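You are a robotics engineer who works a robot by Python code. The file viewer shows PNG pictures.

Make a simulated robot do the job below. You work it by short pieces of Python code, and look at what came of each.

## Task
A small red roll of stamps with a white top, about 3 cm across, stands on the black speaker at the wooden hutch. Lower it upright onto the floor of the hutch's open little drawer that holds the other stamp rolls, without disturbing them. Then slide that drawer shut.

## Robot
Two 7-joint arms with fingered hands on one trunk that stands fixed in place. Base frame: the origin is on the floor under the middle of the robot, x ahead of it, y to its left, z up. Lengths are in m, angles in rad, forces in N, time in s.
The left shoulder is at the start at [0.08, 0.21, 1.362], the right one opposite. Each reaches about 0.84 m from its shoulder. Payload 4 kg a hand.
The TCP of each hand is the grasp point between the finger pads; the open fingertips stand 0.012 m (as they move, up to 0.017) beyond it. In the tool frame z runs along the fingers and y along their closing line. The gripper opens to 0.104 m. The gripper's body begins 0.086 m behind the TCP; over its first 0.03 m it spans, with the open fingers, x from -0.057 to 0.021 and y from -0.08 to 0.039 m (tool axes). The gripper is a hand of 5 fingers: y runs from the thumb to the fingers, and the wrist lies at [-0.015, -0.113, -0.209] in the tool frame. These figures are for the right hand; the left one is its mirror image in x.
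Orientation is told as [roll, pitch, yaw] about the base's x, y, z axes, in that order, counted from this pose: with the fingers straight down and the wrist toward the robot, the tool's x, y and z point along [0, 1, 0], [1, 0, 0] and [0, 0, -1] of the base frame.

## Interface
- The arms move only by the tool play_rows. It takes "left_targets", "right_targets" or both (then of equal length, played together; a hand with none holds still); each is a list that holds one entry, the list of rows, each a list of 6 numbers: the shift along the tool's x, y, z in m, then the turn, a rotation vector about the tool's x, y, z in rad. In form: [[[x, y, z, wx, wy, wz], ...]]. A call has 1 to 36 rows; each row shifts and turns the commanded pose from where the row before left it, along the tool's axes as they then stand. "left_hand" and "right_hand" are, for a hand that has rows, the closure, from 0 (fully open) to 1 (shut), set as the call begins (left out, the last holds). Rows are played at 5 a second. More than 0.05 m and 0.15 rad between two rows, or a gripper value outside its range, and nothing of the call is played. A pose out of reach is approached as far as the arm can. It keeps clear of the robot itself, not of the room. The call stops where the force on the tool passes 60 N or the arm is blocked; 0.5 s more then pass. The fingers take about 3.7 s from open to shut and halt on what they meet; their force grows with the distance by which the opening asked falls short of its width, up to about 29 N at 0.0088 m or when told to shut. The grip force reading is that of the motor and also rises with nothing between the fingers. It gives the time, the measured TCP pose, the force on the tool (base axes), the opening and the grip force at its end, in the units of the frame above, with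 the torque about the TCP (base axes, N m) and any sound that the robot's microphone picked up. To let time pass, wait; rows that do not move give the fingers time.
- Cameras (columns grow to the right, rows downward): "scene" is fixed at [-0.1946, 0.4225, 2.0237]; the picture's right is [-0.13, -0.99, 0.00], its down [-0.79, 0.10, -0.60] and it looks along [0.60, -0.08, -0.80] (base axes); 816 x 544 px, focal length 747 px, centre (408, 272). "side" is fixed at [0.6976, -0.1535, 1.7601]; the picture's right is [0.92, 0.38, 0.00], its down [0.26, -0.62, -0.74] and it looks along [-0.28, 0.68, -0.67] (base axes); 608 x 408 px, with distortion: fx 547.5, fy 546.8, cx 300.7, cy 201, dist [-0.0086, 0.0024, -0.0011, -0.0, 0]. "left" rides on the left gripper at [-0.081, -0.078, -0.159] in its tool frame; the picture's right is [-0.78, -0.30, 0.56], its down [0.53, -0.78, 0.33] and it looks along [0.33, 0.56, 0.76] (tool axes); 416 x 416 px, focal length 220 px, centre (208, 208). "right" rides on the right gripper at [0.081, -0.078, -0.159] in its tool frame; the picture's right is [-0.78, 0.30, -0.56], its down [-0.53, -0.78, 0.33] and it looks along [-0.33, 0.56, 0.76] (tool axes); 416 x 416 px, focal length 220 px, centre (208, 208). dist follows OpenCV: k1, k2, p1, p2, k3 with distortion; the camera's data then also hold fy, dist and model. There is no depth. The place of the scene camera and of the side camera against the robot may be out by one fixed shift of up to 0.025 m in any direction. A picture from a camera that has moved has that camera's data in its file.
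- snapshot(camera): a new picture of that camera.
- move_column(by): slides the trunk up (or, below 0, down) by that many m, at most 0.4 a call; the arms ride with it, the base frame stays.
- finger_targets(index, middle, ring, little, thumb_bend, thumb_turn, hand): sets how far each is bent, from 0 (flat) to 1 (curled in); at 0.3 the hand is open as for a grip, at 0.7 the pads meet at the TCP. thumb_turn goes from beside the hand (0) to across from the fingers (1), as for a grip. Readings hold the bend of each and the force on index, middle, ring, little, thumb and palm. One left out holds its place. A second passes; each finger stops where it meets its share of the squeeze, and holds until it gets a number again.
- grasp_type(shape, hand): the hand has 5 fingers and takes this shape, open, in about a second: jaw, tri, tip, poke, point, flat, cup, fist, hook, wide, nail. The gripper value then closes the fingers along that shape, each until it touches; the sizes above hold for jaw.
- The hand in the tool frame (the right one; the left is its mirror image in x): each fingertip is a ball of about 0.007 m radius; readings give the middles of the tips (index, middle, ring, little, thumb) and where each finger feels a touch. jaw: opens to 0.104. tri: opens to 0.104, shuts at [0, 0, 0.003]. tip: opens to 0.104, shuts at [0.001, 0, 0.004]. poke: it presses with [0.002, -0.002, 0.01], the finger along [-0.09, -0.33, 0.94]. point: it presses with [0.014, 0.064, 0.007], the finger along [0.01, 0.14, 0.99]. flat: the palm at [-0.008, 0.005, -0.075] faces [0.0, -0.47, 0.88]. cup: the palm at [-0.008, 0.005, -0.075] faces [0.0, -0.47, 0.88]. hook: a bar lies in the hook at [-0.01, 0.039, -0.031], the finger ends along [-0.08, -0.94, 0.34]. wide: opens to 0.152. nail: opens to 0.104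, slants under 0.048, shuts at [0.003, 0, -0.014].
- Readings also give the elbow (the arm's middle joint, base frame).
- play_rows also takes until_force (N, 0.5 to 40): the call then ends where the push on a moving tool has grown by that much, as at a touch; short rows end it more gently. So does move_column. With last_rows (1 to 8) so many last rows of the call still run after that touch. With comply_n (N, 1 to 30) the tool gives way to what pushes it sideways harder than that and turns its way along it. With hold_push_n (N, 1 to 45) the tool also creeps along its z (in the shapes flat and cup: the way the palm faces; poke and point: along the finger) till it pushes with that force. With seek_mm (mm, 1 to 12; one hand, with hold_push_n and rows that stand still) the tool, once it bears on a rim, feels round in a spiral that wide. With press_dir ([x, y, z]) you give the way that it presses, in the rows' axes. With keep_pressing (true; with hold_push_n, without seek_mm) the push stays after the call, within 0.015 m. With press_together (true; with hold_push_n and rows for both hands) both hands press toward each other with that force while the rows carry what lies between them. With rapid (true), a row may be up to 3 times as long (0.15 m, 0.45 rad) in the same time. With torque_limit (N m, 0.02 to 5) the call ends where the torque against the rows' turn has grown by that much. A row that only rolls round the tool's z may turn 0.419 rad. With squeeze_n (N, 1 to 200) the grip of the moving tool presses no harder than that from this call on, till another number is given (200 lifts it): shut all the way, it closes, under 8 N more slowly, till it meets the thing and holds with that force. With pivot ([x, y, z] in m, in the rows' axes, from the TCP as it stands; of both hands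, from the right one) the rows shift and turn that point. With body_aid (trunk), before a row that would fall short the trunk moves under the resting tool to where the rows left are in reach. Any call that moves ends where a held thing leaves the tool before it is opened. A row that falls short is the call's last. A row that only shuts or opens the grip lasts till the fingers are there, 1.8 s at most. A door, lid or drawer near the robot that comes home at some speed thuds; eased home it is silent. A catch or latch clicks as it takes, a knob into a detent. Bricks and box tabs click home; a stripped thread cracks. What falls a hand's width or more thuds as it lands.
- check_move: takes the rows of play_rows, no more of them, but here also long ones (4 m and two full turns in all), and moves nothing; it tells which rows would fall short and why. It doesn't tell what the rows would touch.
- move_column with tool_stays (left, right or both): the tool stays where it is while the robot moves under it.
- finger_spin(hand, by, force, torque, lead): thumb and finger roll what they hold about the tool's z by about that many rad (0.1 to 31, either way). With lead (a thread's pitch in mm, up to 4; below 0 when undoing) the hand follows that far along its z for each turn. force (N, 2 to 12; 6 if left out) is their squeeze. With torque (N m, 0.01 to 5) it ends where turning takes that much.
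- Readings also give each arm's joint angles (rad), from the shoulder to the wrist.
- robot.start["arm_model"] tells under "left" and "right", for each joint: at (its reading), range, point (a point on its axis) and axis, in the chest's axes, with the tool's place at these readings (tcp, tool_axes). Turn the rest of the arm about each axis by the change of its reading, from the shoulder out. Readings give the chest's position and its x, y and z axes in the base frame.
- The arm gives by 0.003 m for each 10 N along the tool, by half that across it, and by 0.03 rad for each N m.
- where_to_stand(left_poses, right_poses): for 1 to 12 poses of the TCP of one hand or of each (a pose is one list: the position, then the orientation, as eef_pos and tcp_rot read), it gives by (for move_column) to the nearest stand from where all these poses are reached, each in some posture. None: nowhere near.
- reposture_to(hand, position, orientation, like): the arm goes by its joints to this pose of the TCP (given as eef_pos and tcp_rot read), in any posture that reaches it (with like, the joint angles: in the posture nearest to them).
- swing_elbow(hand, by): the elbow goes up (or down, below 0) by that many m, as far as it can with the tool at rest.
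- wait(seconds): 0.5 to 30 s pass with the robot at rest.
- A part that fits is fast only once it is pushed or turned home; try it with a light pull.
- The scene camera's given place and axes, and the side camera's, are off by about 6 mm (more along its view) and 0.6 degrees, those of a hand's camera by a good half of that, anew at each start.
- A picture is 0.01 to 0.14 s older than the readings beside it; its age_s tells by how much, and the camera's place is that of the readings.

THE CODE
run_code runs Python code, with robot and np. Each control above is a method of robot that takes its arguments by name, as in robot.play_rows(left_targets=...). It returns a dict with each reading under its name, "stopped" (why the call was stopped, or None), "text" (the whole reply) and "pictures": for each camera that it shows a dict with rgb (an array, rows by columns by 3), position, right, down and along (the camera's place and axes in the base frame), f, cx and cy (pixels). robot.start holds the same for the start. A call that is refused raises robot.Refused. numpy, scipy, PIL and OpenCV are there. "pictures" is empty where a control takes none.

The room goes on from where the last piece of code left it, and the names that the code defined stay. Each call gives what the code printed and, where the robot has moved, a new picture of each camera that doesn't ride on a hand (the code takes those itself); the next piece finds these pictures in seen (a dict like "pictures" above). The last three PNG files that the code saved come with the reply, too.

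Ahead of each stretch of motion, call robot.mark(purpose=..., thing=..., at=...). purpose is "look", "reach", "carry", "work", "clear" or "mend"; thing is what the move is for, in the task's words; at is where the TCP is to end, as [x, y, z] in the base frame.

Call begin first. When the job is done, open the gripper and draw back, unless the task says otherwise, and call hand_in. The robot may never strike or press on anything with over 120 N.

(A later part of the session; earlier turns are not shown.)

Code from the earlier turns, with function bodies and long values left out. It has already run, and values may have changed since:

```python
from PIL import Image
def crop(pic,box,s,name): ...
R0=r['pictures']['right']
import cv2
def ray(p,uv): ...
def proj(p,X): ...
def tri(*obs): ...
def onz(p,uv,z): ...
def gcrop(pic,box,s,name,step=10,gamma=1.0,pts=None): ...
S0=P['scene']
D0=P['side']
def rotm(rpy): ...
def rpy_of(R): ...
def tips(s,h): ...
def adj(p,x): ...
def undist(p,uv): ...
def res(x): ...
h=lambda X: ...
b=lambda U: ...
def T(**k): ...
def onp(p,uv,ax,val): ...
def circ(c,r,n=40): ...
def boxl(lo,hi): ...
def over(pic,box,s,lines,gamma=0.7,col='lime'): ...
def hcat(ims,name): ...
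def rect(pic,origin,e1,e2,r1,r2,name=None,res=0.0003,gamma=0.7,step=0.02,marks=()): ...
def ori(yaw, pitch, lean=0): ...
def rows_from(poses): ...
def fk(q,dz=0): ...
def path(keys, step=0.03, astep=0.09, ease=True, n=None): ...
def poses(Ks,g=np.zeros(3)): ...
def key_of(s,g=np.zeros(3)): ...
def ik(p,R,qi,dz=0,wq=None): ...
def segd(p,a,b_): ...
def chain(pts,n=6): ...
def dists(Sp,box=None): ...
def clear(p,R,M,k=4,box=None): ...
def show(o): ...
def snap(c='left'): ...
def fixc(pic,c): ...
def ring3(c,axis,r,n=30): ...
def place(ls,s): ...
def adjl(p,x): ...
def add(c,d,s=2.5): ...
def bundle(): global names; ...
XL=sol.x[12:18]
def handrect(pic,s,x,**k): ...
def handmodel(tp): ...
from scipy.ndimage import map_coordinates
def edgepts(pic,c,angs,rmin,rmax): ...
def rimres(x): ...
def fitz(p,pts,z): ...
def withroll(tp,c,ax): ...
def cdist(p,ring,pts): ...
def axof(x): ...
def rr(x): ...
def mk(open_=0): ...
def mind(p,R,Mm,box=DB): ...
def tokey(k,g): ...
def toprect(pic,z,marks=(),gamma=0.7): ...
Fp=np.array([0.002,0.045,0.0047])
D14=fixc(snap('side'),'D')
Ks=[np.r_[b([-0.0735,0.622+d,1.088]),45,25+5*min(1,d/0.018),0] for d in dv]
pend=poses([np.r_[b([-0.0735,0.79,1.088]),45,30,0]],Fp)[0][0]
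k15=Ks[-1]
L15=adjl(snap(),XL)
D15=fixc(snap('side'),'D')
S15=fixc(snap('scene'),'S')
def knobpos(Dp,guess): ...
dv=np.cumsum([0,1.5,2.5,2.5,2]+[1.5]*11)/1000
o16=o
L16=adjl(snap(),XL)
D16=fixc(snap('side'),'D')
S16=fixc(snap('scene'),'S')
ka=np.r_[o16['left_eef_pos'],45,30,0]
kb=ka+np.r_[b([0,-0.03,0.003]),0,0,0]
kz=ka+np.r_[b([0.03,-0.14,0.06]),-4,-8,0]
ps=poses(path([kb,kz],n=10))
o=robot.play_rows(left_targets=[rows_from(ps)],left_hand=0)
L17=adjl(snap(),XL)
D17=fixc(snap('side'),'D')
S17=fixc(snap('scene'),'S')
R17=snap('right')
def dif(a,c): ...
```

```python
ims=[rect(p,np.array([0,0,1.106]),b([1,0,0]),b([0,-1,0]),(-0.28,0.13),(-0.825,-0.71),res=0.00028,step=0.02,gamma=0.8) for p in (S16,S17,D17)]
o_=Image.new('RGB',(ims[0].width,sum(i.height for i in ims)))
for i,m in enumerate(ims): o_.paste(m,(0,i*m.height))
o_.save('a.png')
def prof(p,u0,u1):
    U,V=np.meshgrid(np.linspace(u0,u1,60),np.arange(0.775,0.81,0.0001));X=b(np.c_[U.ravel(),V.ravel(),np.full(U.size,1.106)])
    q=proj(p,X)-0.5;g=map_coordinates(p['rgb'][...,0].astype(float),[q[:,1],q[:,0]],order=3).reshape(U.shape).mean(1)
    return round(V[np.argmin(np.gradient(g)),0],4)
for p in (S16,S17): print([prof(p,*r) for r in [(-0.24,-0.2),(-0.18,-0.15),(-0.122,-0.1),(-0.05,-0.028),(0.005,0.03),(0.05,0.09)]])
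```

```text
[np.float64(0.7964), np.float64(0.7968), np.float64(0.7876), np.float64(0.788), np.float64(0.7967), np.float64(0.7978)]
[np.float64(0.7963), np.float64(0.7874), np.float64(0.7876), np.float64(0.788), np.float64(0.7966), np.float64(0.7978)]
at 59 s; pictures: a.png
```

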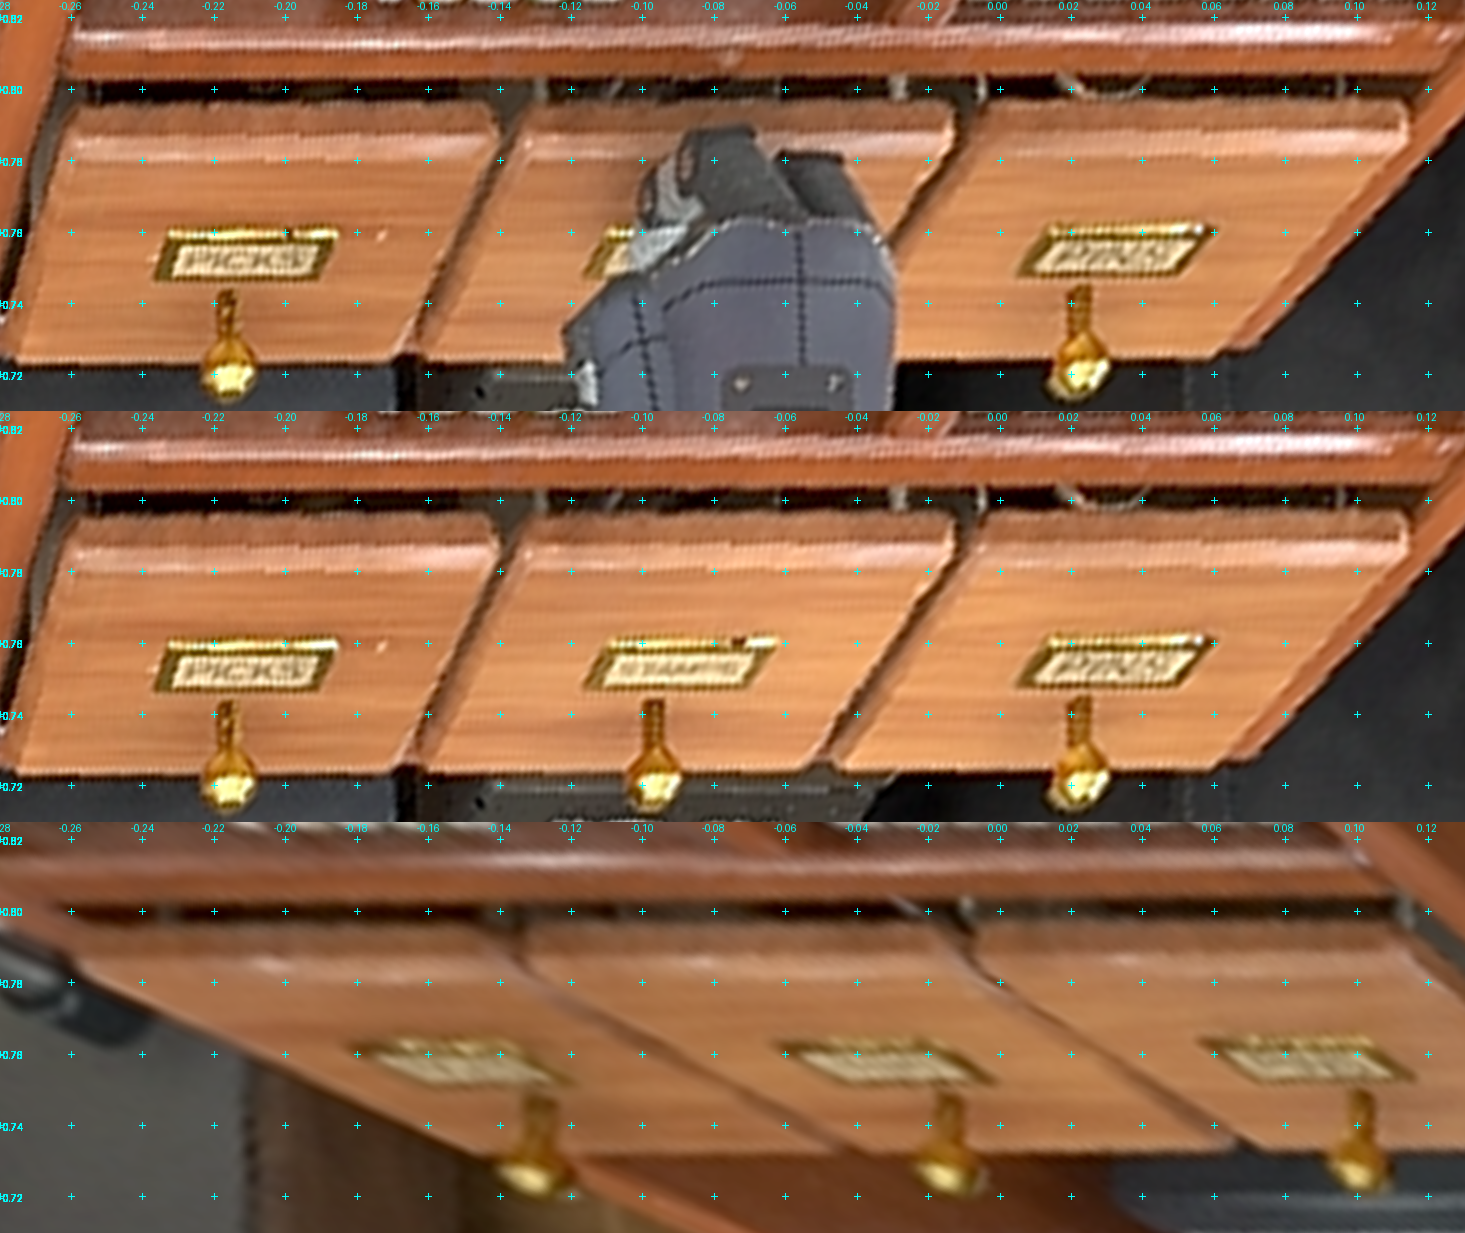

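Request:
hand_in()

```text
Handed in.
```

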